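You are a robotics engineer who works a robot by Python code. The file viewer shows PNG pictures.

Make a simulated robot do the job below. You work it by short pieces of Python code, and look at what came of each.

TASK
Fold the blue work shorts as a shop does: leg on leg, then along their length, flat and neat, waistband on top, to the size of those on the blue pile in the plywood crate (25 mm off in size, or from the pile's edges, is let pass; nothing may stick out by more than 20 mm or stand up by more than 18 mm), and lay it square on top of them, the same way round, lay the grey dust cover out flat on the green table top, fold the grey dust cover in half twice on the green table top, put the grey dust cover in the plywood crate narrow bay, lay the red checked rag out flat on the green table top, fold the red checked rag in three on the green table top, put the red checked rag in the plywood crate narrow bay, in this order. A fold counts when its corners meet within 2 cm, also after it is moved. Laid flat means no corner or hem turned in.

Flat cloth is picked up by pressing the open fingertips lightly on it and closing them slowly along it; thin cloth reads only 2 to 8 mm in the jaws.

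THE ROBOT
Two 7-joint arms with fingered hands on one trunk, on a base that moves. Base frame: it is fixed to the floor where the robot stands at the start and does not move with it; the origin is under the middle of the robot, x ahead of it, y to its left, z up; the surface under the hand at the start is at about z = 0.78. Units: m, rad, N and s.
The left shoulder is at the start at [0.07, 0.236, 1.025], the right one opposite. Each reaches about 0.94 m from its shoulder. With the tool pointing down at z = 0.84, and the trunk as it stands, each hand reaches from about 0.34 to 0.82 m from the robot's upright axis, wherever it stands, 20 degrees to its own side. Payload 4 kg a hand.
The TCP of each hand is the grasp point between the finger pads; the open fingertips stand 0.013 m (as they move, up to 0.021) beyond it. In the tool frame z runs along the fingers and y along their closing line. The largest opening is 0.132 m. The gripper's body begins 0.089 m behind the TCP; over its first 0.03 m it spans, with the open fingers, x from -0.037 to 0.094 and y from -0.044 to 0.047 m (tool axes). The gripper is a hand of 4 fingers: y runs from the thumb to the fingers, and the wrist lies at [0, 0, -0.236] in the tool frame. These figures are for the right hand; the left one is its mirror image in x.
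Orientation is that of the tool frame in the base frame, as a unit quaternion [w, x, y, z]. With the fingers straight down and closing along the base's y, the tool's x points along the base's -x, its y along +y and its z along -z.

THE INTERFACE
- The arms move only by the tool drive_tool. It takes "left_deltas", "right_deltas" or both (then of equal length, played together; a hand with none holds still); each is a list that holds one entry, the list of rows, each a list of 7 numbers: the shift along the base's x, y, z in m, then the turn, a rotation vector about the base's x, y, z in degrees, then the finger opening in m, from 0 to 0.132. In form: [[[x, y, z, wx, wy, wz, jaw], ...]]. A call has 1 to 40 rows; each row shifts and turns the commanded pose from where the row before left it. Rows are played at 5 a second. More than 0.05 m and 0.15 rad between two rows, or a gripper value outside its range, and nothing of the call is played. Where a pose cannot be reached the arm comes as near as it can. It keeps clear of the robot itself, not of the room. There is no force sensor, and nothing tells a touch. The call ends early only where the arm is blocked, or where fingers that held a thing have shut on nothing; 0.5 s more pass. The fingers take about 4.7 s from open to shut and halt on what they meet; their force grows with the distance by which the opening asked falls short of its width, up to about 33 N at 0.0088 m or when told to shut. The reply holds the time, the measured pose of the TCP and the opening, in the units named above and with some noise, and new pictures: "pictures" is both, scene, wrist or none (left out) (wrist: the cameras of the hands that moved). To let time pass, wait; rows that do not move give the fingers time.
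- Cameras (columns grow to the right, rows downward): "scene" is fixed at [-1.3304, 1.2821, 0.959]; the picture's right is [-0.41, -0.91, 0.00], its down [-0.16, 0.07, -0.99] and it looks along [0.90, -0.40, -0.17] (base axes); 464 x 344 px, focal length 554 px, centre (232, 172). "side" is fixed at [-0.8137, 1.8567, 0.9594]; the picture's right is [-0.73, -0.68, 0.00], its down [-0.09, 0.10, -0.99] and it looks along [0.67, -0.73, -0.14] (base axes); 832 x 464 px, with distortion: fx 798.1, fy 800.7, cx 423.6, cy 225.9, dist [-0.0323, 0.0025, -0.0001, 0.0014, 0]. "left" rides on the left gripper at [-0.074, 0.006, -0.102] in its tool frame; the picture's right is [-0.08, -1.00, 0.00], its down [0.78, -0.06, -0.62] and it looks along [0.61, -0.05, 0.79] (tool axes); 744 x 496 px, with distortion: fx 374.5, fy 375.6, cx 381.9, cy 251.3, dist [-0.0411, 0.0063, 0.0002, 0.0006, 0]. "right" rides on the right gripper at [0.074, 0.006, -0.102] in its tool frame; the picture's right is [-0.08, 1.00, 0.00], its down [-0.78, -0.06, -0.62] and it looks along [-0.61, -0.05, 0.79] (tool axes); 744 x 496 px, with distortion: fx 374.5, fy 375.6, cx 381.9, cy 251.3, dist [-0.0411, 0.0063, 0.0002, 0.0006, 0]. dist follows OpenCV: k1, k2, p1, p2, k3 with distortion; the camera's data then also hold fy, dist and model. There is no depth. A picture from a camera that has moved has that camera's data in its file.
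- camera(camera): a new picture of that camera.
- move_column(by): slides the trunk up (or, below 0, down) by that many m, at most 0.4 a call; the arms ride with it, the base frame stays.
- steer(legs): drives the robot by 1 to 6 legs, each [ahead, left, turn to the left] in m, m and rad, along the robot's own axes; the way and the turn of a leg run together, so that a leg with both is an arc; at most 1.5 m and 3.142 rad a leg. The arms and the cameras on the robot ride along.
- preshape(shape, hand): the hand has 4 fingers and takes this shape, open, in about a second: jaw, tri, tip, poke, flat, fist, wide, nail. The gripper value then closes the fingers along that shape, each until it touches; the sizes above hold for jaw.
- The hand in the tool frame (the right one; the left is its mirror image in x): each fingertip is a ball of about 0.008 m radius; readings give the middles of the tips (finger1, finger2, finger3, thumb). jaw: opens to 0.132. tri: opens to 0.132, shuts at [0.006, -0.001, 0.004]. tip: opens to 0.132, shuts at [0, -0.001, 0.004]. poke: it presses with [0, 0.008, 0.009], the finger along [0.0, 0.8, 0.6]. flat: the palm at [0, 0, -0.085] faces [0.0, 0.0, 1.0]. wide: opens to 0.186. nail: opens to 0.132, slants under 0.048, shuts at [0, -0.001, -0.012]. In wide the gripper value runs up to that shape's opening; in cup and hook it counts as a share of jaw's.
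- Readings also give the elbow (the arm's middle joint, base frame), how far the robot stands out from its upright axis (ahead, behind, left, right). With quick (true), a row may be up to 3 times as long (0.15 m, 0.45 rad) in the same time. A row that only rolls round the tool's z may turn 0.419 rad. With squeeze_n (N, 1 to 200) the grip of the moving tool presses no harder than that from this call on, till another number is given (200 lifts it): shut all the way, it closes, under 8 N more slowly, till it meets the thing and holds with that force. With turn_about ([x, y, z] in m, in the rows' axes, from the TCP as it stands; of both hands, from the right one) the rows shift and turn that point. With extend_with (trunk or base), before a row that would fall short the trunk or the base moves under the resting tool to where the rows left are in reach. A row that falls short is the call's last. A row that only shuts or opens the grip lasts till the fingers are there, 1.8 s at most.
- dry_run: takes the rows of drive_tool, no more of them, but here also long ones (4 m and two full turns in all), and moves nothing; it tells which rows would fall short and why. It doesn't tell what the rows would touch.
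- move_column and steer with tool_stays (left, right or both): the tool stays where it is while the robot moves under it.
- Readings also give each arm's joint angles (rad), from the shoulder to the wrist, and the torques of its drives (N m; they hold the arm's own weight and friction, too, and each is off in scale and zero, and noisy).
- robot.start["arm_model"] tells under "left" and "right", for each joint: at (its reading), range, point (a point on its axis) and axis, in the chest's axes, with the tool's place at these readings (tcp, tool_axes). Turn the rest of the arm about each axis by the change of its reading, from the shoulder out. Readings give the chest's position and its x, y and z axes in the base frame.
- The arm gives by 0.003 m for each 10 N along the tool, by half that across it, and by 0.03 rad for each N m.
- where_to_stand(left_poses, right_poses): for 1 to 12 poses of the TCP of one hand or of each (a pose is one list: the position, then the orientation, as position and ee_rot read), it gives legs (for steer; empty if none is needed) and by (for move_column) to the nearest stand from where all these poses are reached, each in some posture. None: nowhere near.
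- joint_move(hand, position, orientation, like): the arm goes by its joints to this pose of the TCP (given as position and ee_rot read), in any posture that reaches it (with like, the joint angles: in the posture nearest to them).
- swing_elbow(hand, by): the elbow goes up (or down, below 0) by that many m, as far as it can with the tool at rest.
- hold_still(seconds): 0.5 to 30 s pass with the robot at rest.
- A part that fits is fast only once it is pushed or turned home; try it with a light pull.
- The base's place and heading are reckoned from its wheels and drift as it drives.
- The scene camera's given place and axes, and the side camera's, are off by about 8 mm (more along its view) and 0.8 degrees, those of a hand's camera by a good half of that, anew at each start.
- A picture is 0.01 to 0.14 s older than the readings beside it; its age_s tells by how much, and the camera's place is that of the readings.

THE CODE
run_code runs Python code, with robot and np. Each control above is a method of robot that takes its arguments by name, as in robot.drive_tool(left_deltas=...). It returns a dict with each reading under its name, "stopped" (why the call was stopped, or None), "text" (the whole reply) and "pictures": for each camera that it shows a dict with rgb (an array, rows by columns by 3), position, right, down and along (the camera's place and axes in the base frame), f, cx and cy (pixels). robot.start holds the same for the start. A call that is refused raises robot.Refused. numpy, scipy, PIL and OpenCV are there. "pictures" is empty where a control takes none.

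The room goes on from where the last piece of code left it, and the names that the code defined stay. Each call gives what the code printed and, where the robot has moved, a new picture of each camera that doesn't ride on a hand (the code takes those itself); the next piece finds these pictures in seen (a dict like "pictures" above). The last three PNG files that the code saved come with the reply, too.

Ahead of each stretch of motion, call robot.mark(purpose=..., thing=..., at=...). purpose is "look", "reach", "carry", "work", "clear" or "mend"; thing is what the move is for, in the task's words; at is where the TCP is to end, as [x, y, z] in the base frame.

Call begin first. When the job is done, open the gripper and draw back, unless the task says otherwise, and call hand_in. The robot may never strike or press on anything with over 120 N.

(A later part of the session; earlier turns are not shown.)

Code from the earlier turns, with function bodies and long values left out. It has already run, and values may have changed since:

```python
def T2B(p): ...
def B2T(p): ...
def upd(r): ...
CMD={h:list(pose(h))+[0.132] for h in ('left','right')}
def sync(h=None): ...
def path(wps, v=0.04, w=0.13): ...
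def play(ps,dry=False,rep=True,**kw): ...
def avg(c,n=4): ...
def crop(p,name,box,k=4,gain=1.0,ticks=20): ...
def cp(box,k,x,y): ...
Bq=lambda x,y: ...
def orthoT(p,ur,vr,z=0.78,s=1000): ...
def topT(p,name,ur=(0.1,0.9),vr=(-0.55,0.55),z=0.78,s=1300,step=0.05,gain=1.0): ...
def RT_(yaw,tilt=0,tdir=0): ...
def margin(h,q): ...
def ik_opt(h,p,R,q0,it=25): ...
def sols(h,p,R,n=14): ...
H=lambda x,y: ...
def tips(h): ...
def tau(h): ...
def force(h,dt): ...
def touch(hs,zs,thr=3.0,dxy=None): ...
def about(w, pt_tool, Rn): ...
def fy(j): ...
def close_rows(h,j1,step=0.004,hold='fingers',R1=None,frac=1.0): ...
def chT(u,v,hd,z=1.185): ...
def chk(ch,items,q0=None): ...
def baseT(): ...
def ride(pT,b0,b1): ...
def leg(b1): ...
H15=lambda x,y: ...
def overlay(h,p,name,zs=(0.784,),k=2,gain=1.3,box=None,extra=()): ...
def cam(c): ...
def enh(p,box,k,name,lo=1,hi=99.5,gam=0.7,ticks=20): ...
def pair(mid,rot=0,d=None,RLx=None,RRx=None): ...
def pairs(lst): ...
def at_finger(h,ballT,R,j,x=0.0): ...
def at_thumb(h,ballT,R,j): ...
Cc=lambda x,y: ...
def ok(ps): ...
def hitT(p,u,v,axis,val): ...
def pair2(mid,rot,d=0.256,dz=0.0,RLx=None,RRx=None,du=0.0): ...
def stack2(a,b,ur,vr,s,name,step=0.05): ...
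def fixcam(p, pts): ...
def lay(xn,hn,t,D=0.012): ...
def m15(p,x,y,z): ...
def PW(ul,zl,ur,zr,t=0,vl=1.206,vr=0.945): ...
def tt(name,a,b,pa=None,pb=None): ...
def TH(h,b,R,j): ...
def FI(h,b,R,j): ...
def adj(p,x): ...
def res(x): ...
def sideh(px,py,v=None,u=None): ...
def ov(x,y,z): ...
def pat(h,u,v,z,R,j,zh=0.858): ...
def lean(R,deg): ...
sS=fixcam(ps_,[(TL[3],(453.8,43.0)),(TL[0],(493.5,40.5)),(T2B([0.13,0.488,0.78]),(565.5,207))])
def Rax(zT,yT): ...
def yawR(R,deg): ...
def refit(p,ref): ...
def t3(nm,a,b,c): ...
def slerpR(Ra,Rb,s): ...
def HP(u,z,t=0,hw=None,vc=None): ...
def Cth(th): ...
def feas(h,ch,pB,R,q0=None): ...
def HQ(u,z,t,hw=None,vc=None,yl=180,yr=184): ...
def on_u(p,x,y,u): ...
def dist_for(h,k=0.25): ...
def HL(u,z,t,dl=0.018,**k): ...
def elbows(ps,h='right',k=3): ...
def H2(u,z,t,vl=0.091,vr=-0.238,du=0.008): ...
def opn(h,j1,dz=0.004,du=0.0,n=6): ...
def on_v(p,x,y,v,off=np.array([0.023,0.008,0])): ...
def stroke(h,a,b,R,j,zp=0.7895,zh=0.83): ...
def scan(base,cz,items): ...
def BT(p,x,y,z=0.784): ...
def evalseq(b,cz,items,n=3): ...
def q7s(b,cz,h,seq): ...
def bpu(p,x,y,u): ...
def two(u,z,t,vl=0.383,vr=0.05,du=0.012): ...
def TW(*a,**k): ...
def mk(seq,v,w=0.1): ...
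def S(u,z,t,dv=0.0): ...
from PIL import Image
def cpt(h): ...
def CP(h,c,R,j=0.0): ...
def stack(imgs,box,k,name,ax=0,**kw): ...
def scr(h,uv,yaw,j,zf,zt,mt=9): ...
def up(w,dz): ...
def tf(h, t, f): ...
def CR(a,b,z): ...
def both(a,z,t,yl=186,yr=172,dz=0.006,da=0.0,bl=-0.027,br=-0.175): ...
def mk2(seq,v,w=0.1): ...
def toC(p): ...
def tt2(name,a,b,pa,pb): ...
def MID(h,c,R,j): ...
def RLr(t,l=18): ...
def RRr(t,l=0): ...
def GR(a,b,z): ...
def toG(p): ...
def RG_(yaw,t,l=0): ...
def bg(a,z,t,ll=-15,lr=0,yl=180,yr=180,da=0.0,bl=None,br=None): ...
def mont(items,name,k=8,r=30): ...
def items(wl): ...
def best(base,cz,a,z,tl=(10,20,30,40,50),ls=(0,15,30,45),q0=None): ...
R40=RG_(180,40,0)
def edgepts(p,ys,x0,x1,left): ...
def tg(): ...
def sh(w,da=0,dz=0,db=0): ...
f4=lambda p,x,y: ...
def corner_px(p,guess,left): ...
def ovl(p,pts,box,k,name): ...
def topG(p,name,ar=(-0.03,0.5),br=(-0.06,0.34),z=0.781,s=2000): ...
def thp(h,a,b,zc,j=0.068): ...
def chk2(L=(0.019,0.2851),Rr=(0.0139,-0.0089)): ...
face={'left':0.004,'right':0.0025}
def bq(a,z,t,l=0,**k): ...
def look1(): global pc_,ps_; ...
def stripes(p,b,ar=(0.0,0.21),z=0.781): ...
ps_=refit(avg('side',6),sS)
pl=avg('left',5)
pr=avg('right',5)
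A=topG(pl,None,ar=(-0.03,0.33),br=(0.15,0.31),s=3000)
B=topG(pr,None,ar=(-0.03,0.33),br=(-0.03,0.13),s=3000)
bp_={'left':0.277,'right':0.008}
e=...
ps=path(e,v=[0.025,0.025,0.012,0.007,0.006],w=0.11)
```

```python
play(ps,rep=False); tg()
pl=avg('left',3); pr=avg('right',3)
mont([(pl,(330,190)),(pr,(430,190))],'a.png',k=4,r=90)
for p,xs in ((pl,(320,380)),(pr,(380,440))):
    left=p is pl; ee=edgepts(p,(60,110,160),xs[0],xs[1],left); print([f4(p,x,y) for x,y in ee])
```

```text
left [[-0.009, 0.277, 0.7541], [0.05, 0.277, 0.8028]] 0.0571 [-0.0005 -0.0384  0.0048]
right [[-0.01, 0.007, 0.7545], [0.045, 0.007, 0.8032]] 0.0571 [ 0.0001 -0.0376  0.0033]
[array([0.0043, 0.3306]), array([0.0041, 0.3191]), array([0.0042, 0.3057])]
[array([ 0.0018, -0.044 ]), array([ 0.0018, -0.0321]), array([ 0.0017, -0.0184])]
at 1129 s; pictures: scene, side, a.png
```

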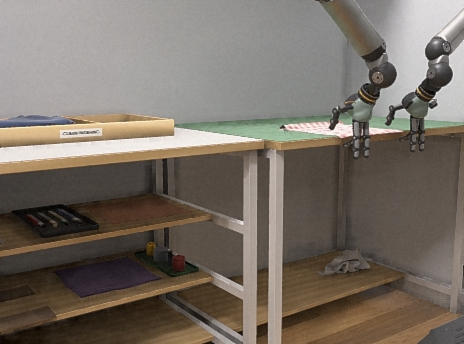

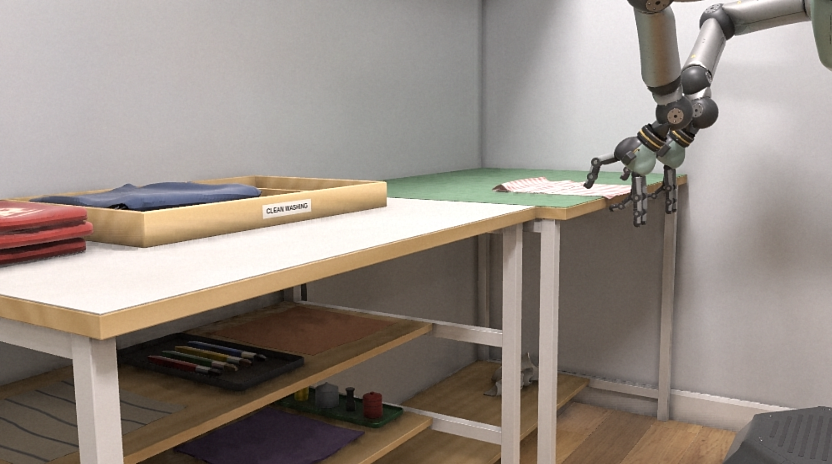

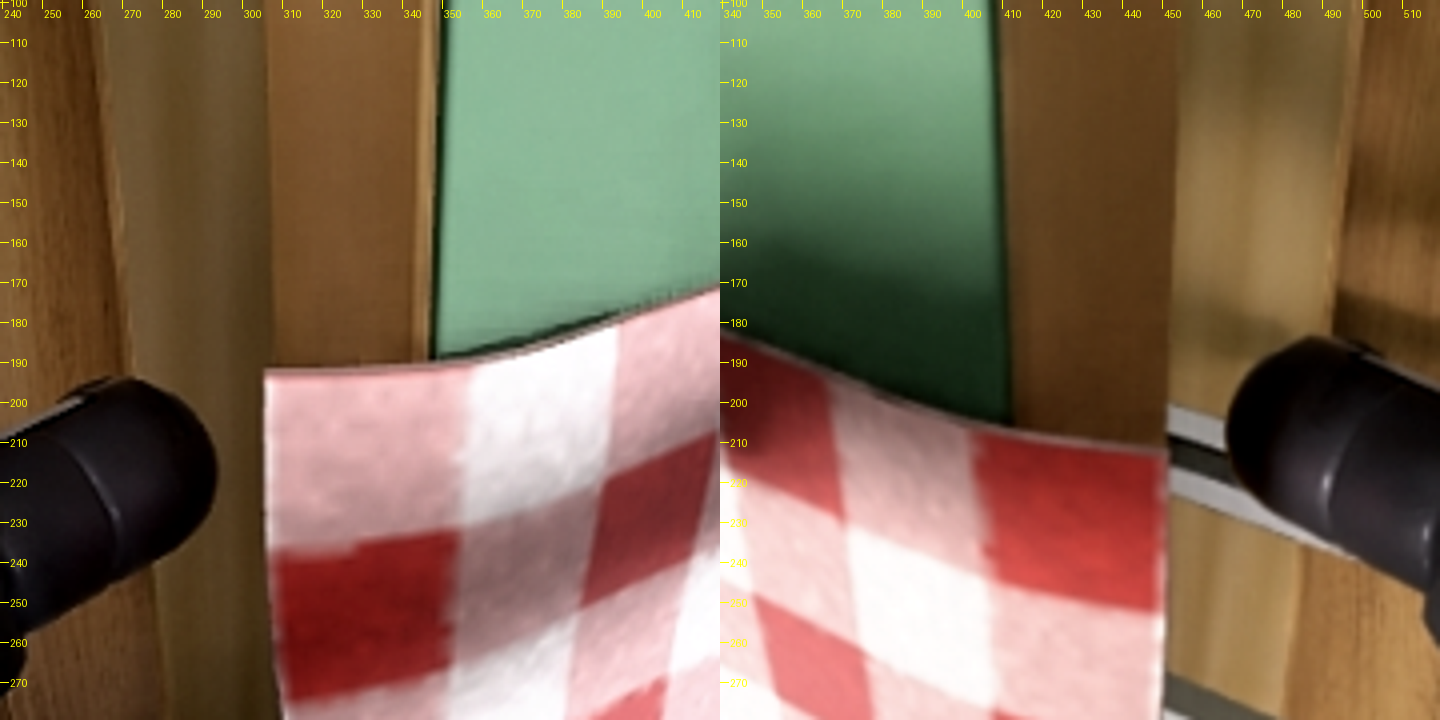

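```python
sl=f4(pl,347,189.5); sr=f4(pr,412,206); print(sl,sr)
face={'left':0.0036,'right':0.0015}
bp_={'left':sl[1]-0.016,'right':sr[1]+0.016}; print(bp_)
R29=RG_(180,29,0)
# the arms stand about 1.5 mm higher and nearer than told to in this posture
e={h:[FI(h,GR(face[h]-0.0075,bp_[h],0.766),R29,0.058),FI(h,GR(face[h]-0.0072,bp_[h],0.7785),R29,0.056),FI(h,GR(face[h]-0.005,bp_[h],0.7845),R29,0.054),FI(h,GR(face[h]+0.001,bp_[h],0.788),R29,0.050),FI(h,GR(face[h]+0.005,bp_[h],0.7885),R29,0.047)] for h in face}
t0={h:tau(h) for h in CMD}
play(path(e,v=[0.006,0.005,0.004,0.004,0.004],w=0.07),rep=False); tg()
print({h:np.round(force(h,tau(h)-t0[h]),1) for h in CMD})
pl=avg('left',2); pr=avg('right',2)
mont([(pl,(330,200)),(pr,(430,200))],'a.png',k=4,r=90)
```

```text
[0.0039 0.2968] [ 0.0018 -0.0035]
{'left': np.float64(0.2808), 'right': np.float64(0.0125)}
left [[0.01, 0.28, 0.7914], [0.063, 0.28, 0.823]] 0.0457 [ 0.0004 -0.0325  0.0029]
right [[0.007, 0.012, 0.7913], [0.058, 0.012, 0.8225]] 0.0448 [-0.0004 -0.0316  0.0026]
{'left': array([-3.5,  2.2,  2.6]), 'right': array([-1.8, -0.8,  0.9])}
at 1132 s; pictures: scene, side, a.png
```

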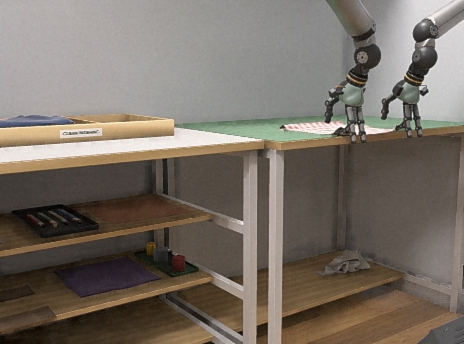

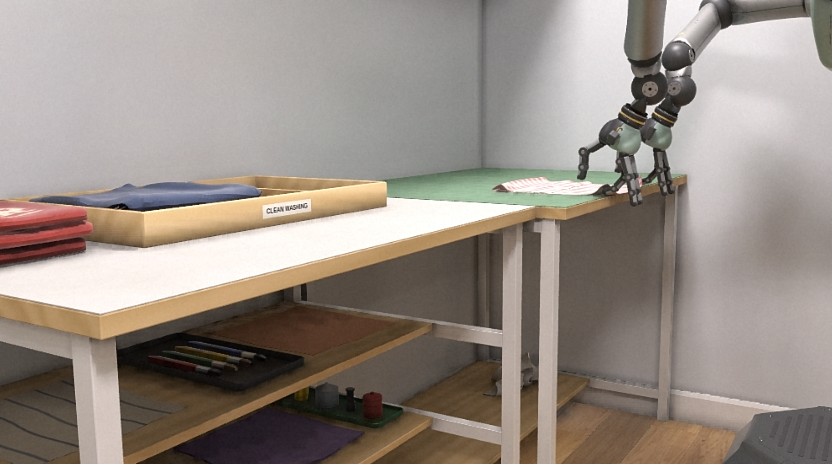

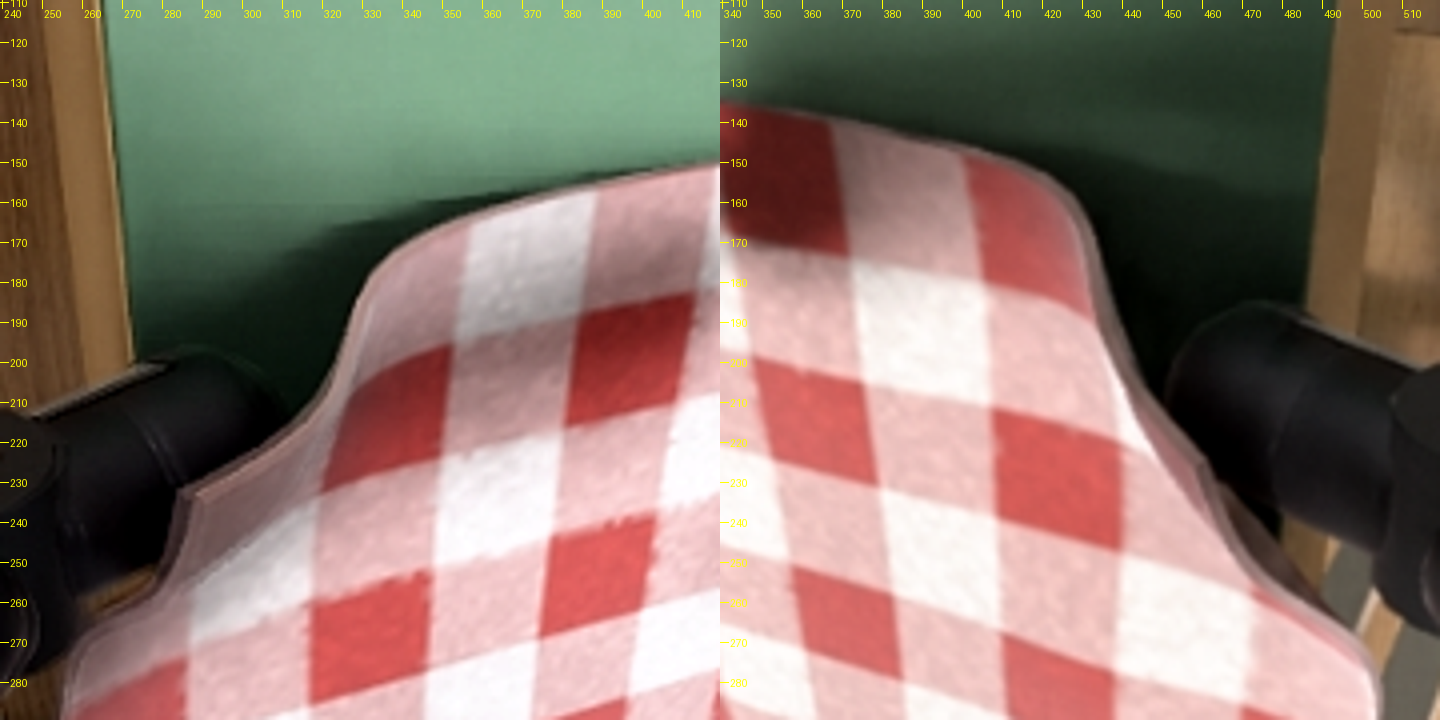

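```python
ps={}
for h in CMD:
    rows=close_rows(h,0,0.005,hold='fingers')
    rows=[sh(w,0.0,0.001*min(1,(i+1)/5)) for i,w in enumerate(rows)]
    ps[h]=rows+[rows[-1]]
play(ps,rep=False); tg()
pl=avg('left',2); pr=avg('right',2)
mont([(pl,(370,210)),(pr,(390,210))],'a.png',k=4,r=90)
```

```text
left [[0.01, 0.28, 0.7901], [0.025, 0.28, 0.8011]] 0.0 [ 0.0001 -0.0113  0.0047]
right [[0.005, 0.012, 0.7903], [0.021, 0.011, 0.8005]] 0.0 [ 0.0007 -0.011   0.0046]
at 1134 s; pictures: scene, side, a.png
```

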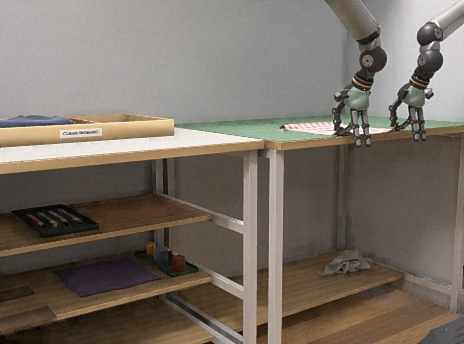

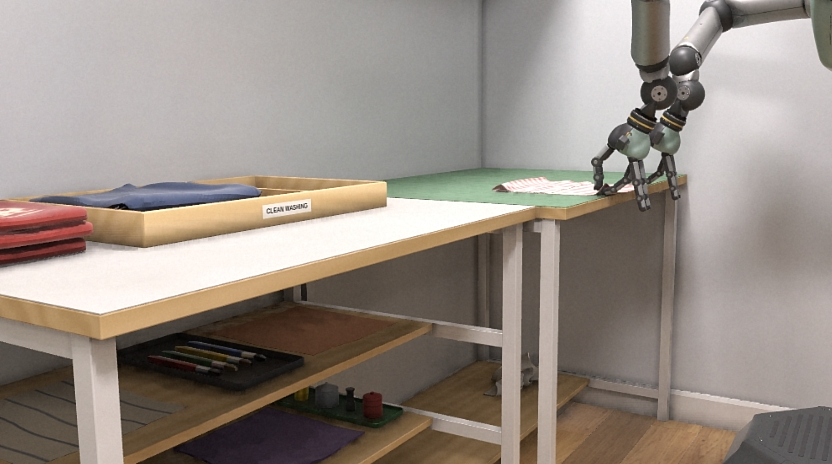

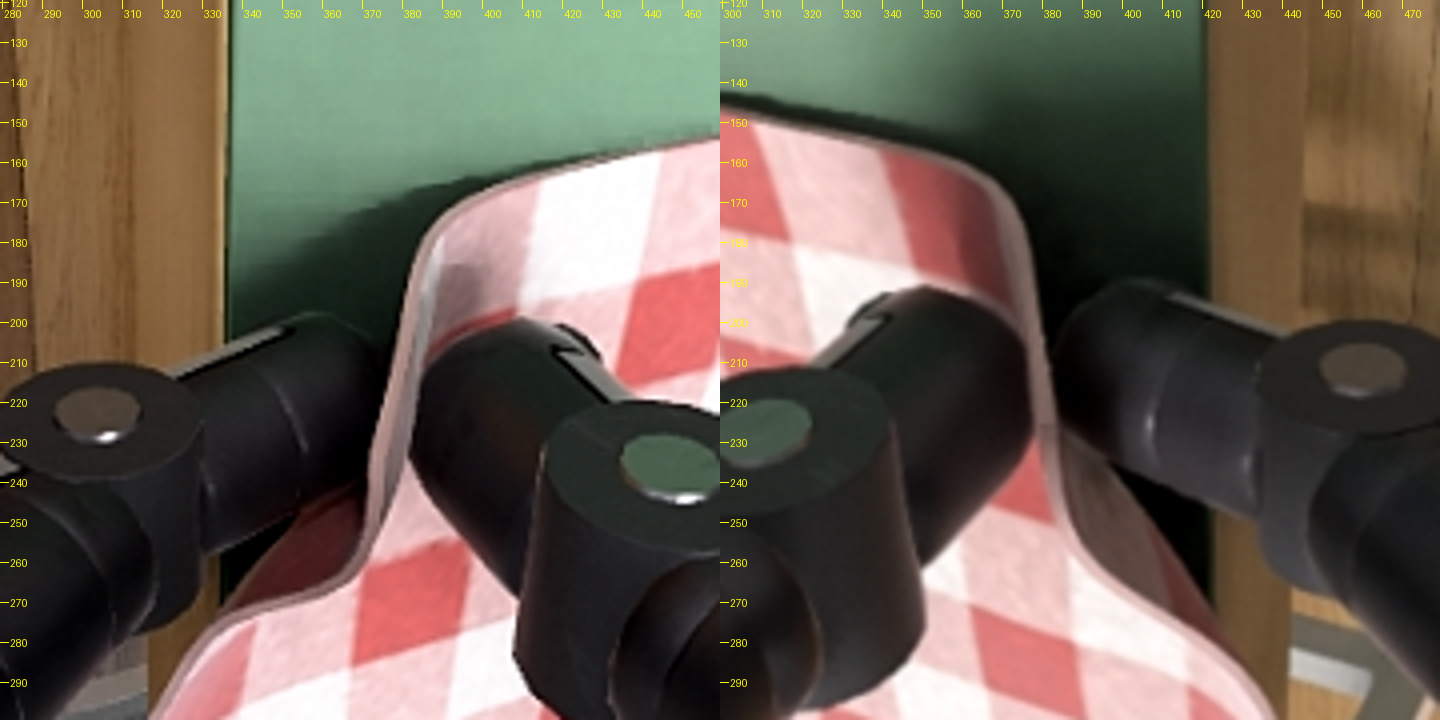

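```python
OFF={h:cpt(h) for h in CMD}
BL,BR=0.280,0.0105
robot.mark(purpose='work',thing='red checked rag',at=list(map(float,T2B(GR(0.258,0.28,0.813)))))
ps=mk2([bq(0.022,0.825,28,0),bq(0.045,0.868,25,0),bq(0.072,0.897,22,0)],[0.010,0.012,0.012]); print(ok(ps))
play(ps,rep=False); tg()
pl=avg('left',2); pr=avg('right',2)
Image.fromarray(np.concatenate([pl['rgb'],pr['rgb']],1)).save('c.png')
ps_=refit(avg('side',6),sS); enh(ps_,(480,120,670,220),6,'a.png',gam=1.0)
```

```text
every row is in reach
left fingertips at the last pose, as now bent (base frame): [[0.041, 0.263, 0.876], [0.138, 0.254, 0.895], [0.049, 0.218, 0.874], [0.153, 0.256, 0.903]]
right fingertips at the last pose, as now bent (base frame): [[0.087, -0.047, 0.873], [0.173, -0.012, 0.894], [0.075, -0.003, 0.876], [0.189, -0.01, 0.903]]
True
left [[0.064, 0.279, 0.895], [0.078, 0.278, 0.9029]] 0.0 [ 0.0007 -0.01    0.005 ]
right [[0.064, 0.01, 0.8936], [0.078, 0.01, 0.9021]] 0.0 [ 0.0005 -0.0098  0.0048]
at 1138 s; pictures: scene, side, c.png, a.png
```

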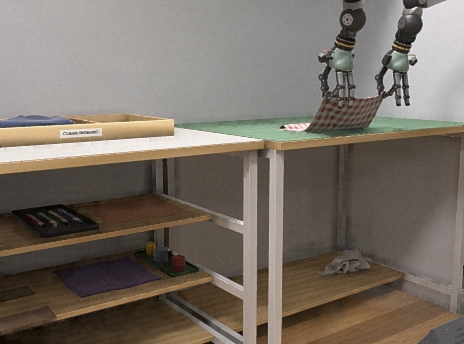

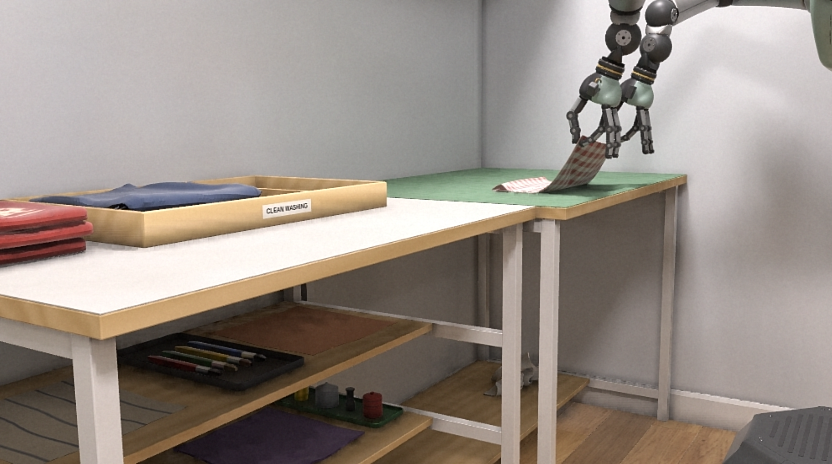

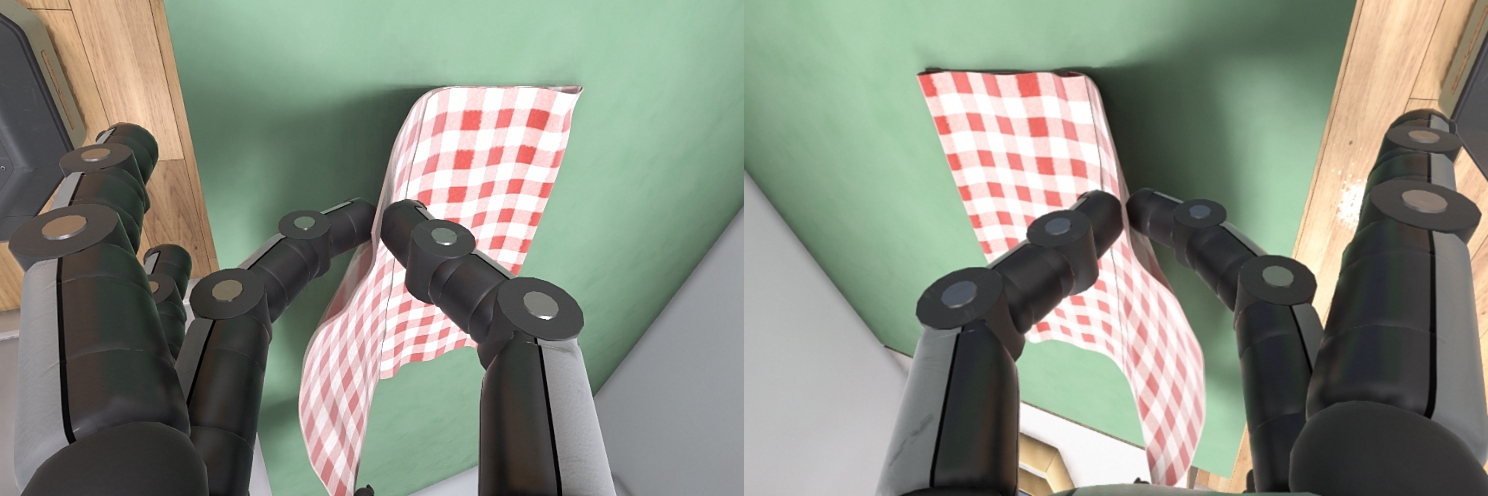

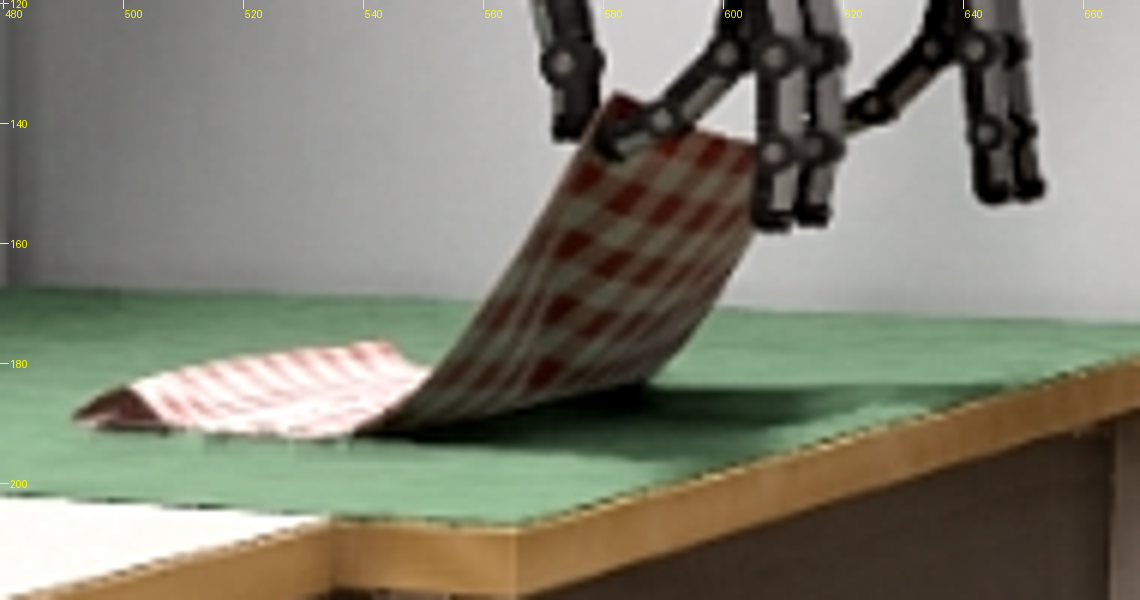

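```python
print(f4(pl,582.5,88),f4(pr,174,73))
r=upd(robot.steer(legs=[[0.10,0.0,0.0]])); print(r['stopped']); sync(); CMD['left'][2]=CMD['right'][2]=0.0
print(baseT()); tg()
pl=avg('left',3); pr=avg('right',3)
Image.fromarray(np.concatenate([pl['rgb'],pr['rgb']],1)).save('c.png')
ps_=refit(avg('side',6),sS); enh(ps_,(480,120,670,220),6,'a.png',gam=1.0)
```

```text
[0.2815 0.2888] [ 0.2855 -0.007 ]
None
(np.float64(-0.29487807611110556), np.float64(0.10073296495692487), np.float64(-3.5353500923485885))
left [[0.169, 0.278, 0.8941], [0.184, 0.277, 0.902]] 0.0 [ 0.0007 -0.01    0.005 ]
right [[0.168, 0.009, 0.8929], [0.182, 0.008, 0.9013]] 0.0 [ 0.0005 -0.0098  0.0048]
at 1140 s; pictures: scene, side, c.png, a.png
```

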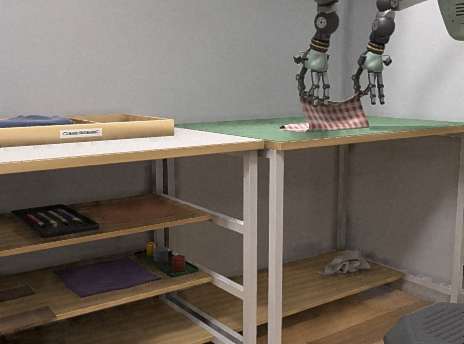

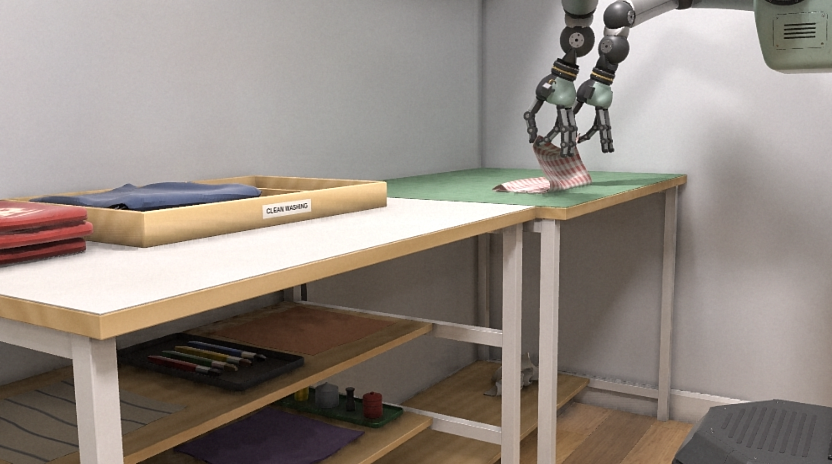

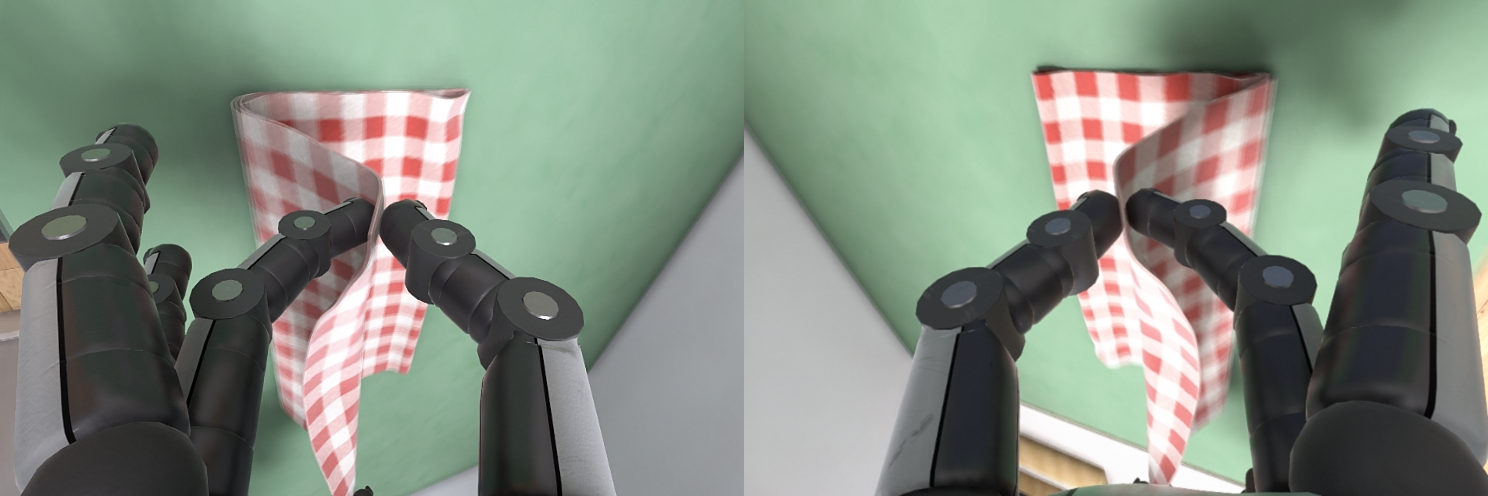

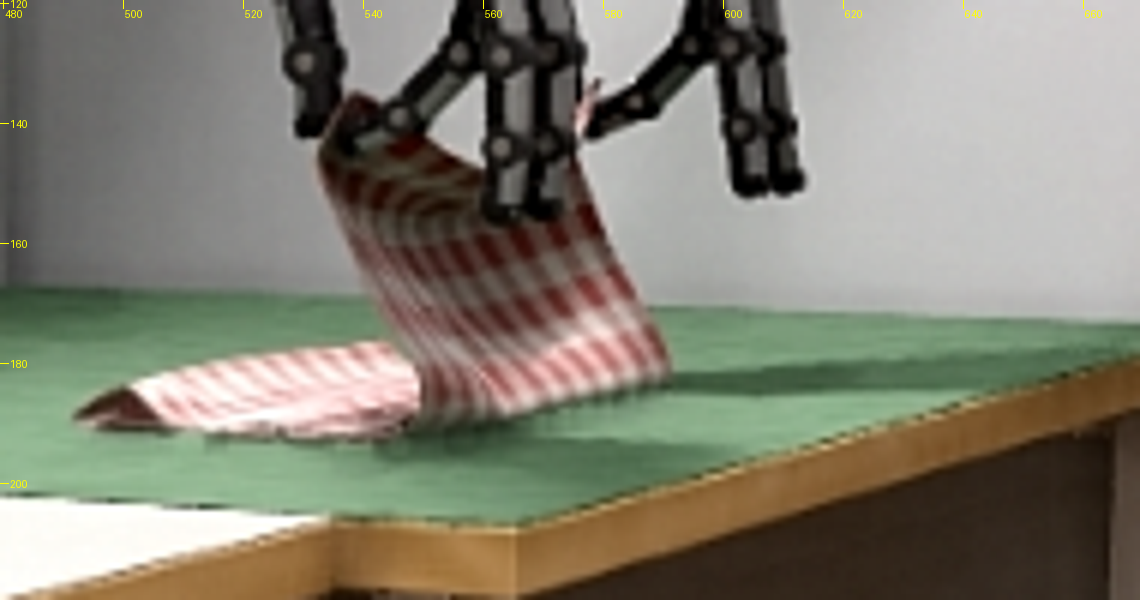

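```python
print(f4(pl,469.5,89.5),f4(pr,289,72))
BL,BR=0.279,0.0095
ps=mk2([bq(0.208,0.865,17,0),bq(0.228,0.835,11,0),bq(0.240,0.818,7,0)],[0.010,0.009,0.006]); print(ok(ps))
play(ps,rep=False); tg()
ps_=refit(avg('side',6),sS); enh(ps_,(470,130,620,210),8,'c.png',gam=1.0)
pl=avg('left',3); pr=avg('right',3)
enh(pl,(110,80,500,300),4,'a.png',gam=0.8); enh(pr,(260,80,650,300),4,'b.png',gam=0.8)
```

```text
[0.2813 0.2871] [ 0.2818 -0.0107]
every row is in reach
left fingertips at the last pose, as now bent (base frame): [[0.228, 0.289, 0.811], [0.302, 0.277, 0.817], [0.234, 0.244, 0.811], [0.318, 0.279, 0.821]]
right fingertips at the last pose, as now bent (base frame): [[0.263, -0.023, 0.813], [0.339, 0.011, 0.816], [0.257, 0.022, 0.812], [0.355, 0.013, 0.82]]
True
left [[0.23, 0.279, 0.8164], [0.246, 0.278, 0.8207]] 0.0 [ 0.0007 -0.01    0.005 ]
right [[0.231, 0.009, 0.8164], [0.247, 0.009, 0.8208]] 0.0 [ 0.0005 -0.0098  0.0048]
at 1144 s; pictures: scene, side, c.png, a.png, b.png
```

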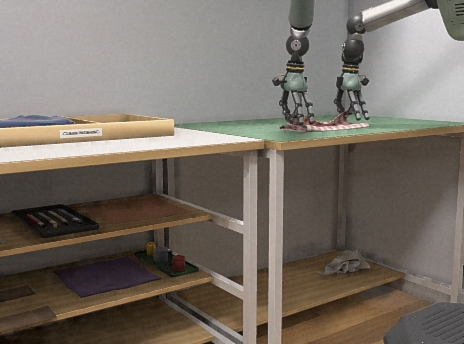

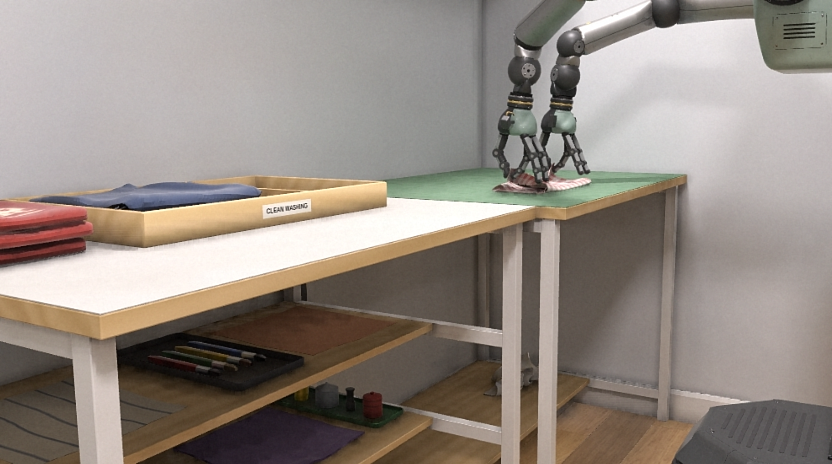

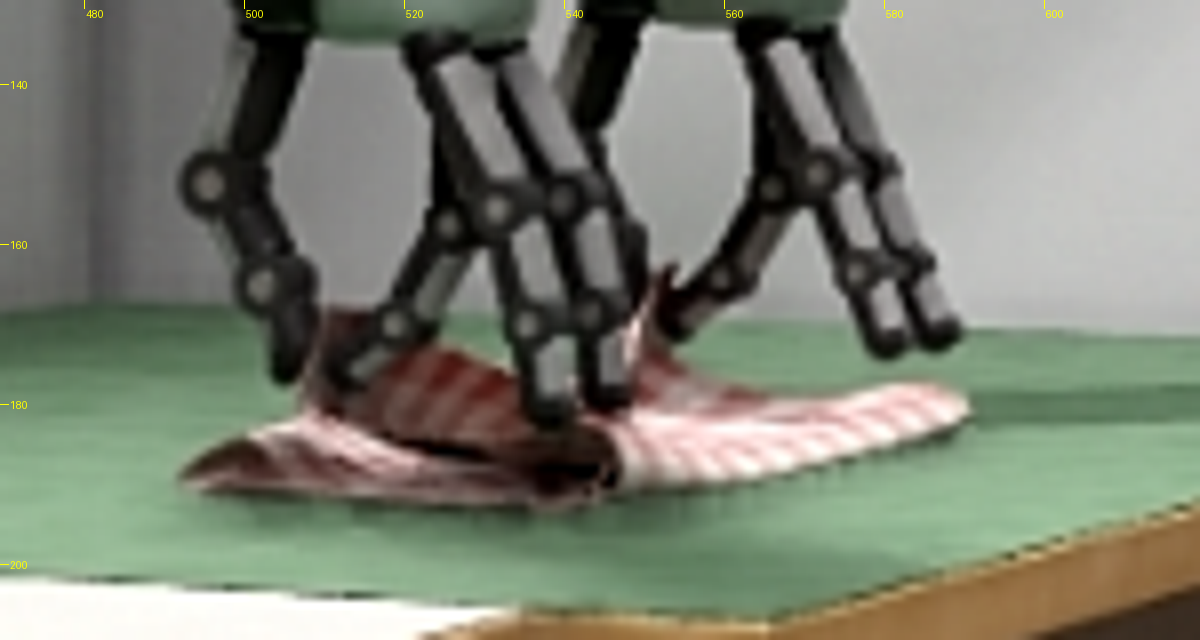

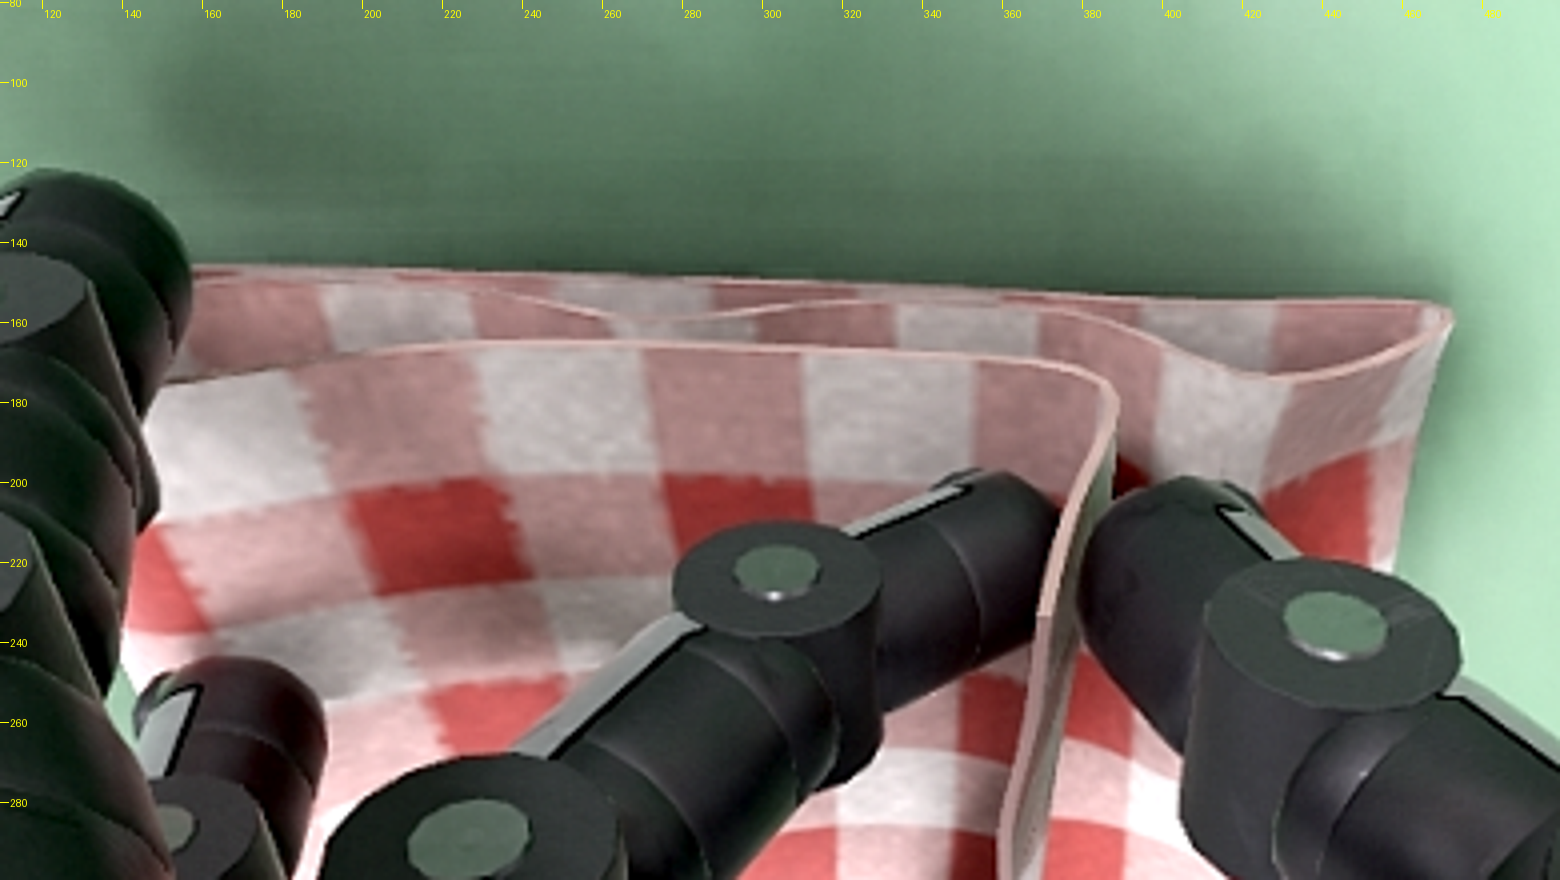

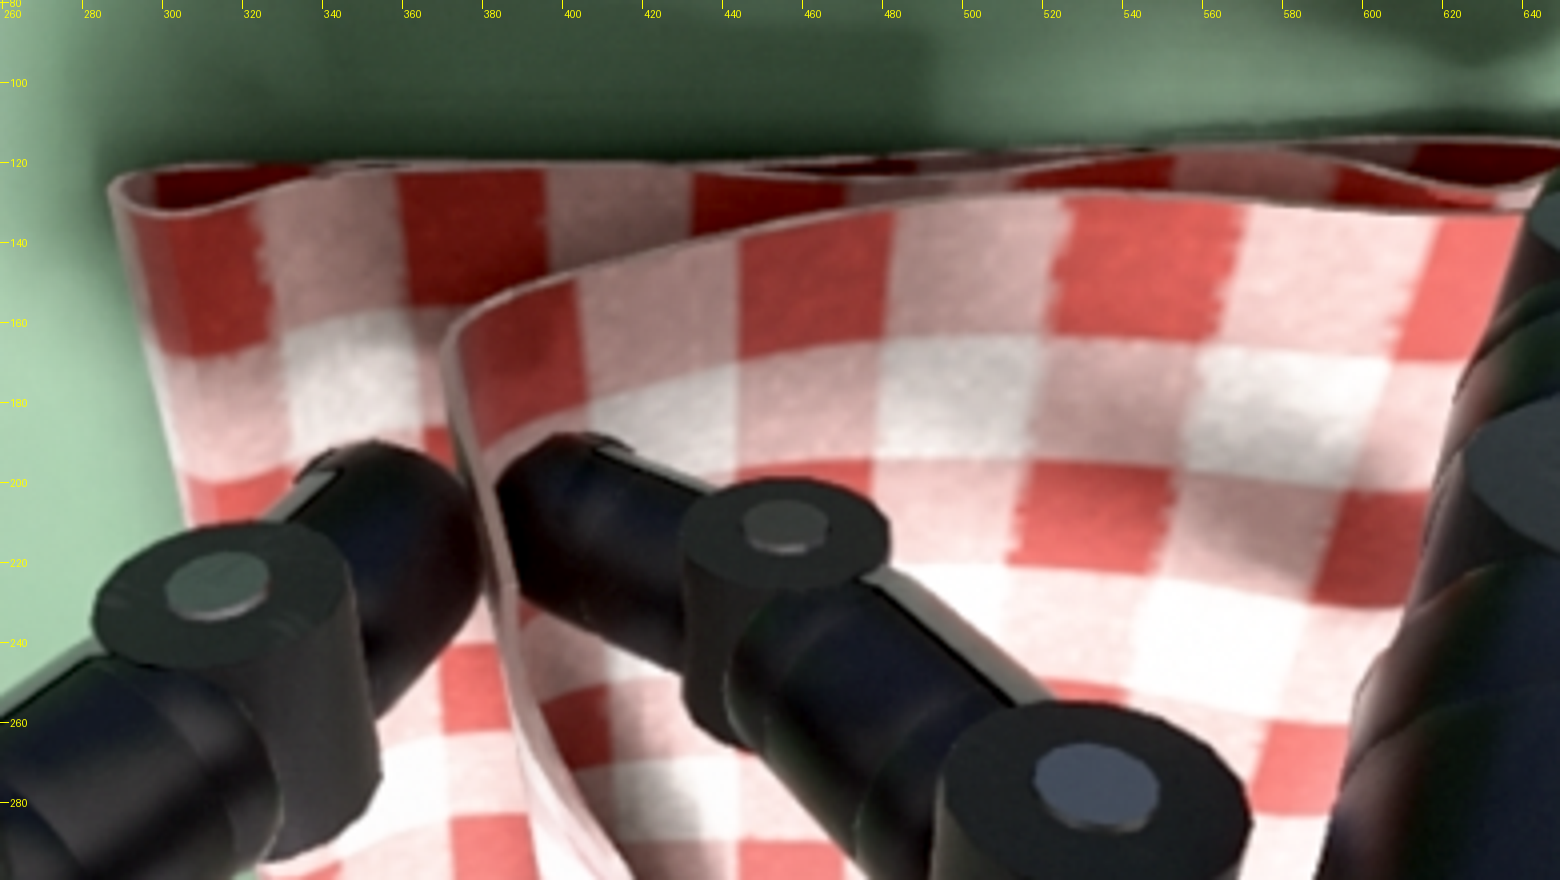

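```python
ps=mk2([bq(0.250,0.812,4,0,bl=0.279,br=0.008)],[0.003])
play(ps,rep=False)
robot.mark(purpose='clear',thing='red checked rag',at=list(map(float,T2B(GR(0.275,0.279,0.85)))))
ps={}
for h in ('left','right'):
    rows=close_rows(h,0.05,0.005,hold='fingers'); n=len(rows)
    ps[h]=[sh(w,0.004*min(1,(i+1)/5),0.012*max(0,(i+1-3))/(n-3)) for i,w in enumerate(rows)]
    ps[h]+=[sh(ps[h][-1][:2]+(0.054,),0.002,0.010),sh(ps[h][-1][:2]+(0.056,),0.003,0.022)]
play(ps,rep=False); tg()
ps_=refit(avg('side',6),sS); enh(ps_,(470,130,620,210),8,'a.png',gam=1.0)
pl=avg('left',3); pr=avg('right',3)
Image.fromarray(np.concatenate([pl['rgb'],pr['rgb']],1)).save('c.png')
```

```text
left [[0.245, 0.28, 0.8466], [0.317, 0.28, 0.8524]] 0.0553 [-0.0006 -0.0374  0.0047]
right [[0.243, 0.009, 0.8457], [0.317, 0.009, 0.8518]] 0.0553 [ 0.0005 -0.0374  0.0044]
at 1148 s; pictures: scene, side, a.png, c.png
```

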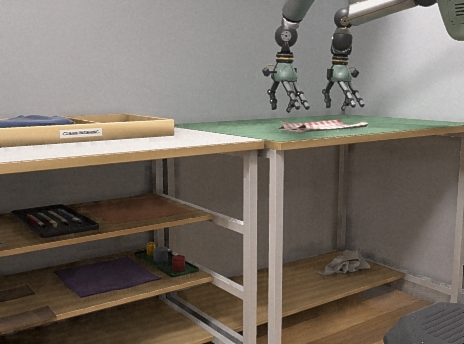

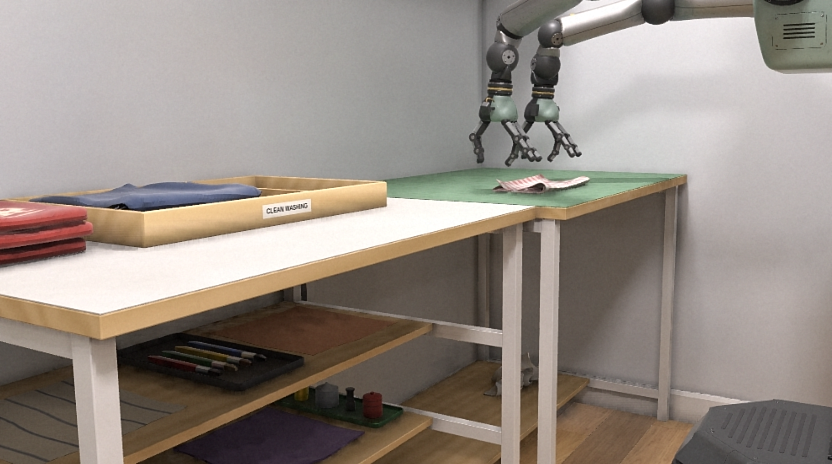

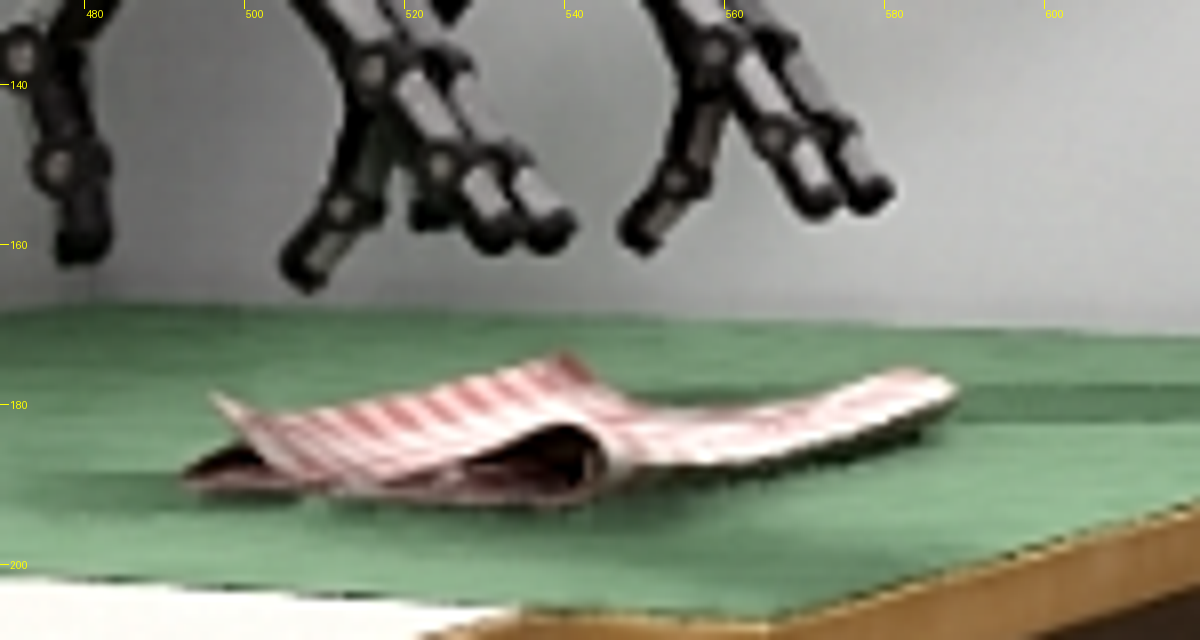

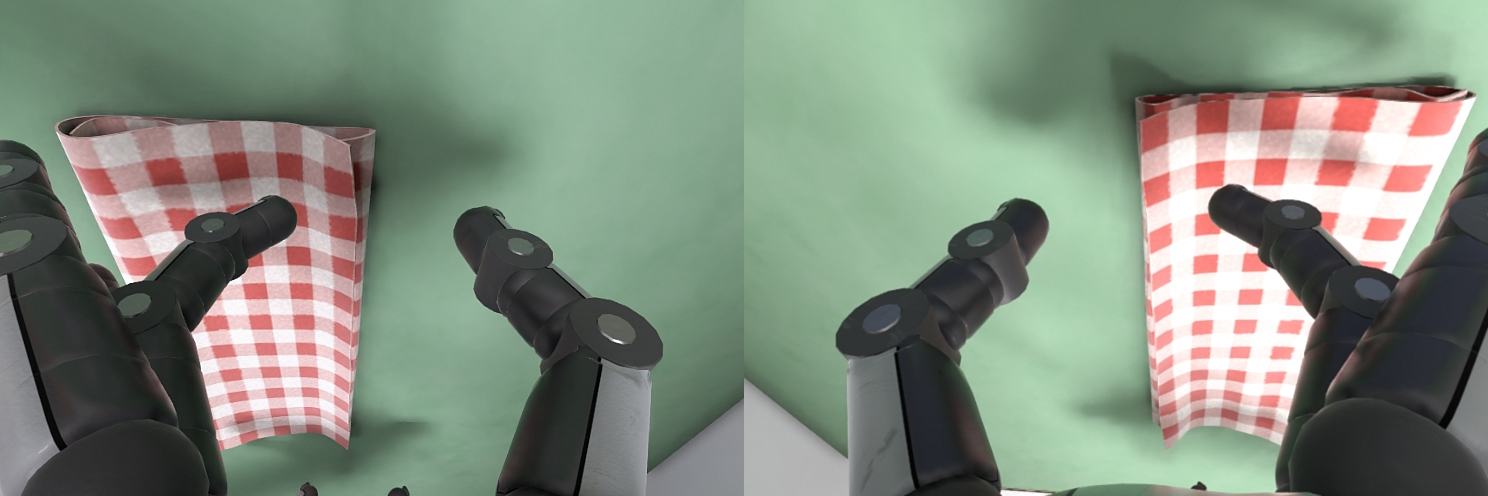

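```python
pl=avg('left',6); pr=avg('right',6); ps_=refit(avg('side',10),sS)
mont([(pl,(358,140)),(pr,(425,435)),(pl,(340,435)),(pr,(400,112))],'a.png',k=6,r=32)
mont([(pl,(95,130)),(pr,(690,100))],'b.png',k=7,r=52)
enh(ps_,(485,160,600,200),12,'c.png',gam=1.0,ticks=10)
```

```text
at 1148 s; pictures: a.png, b.png, c.png
```

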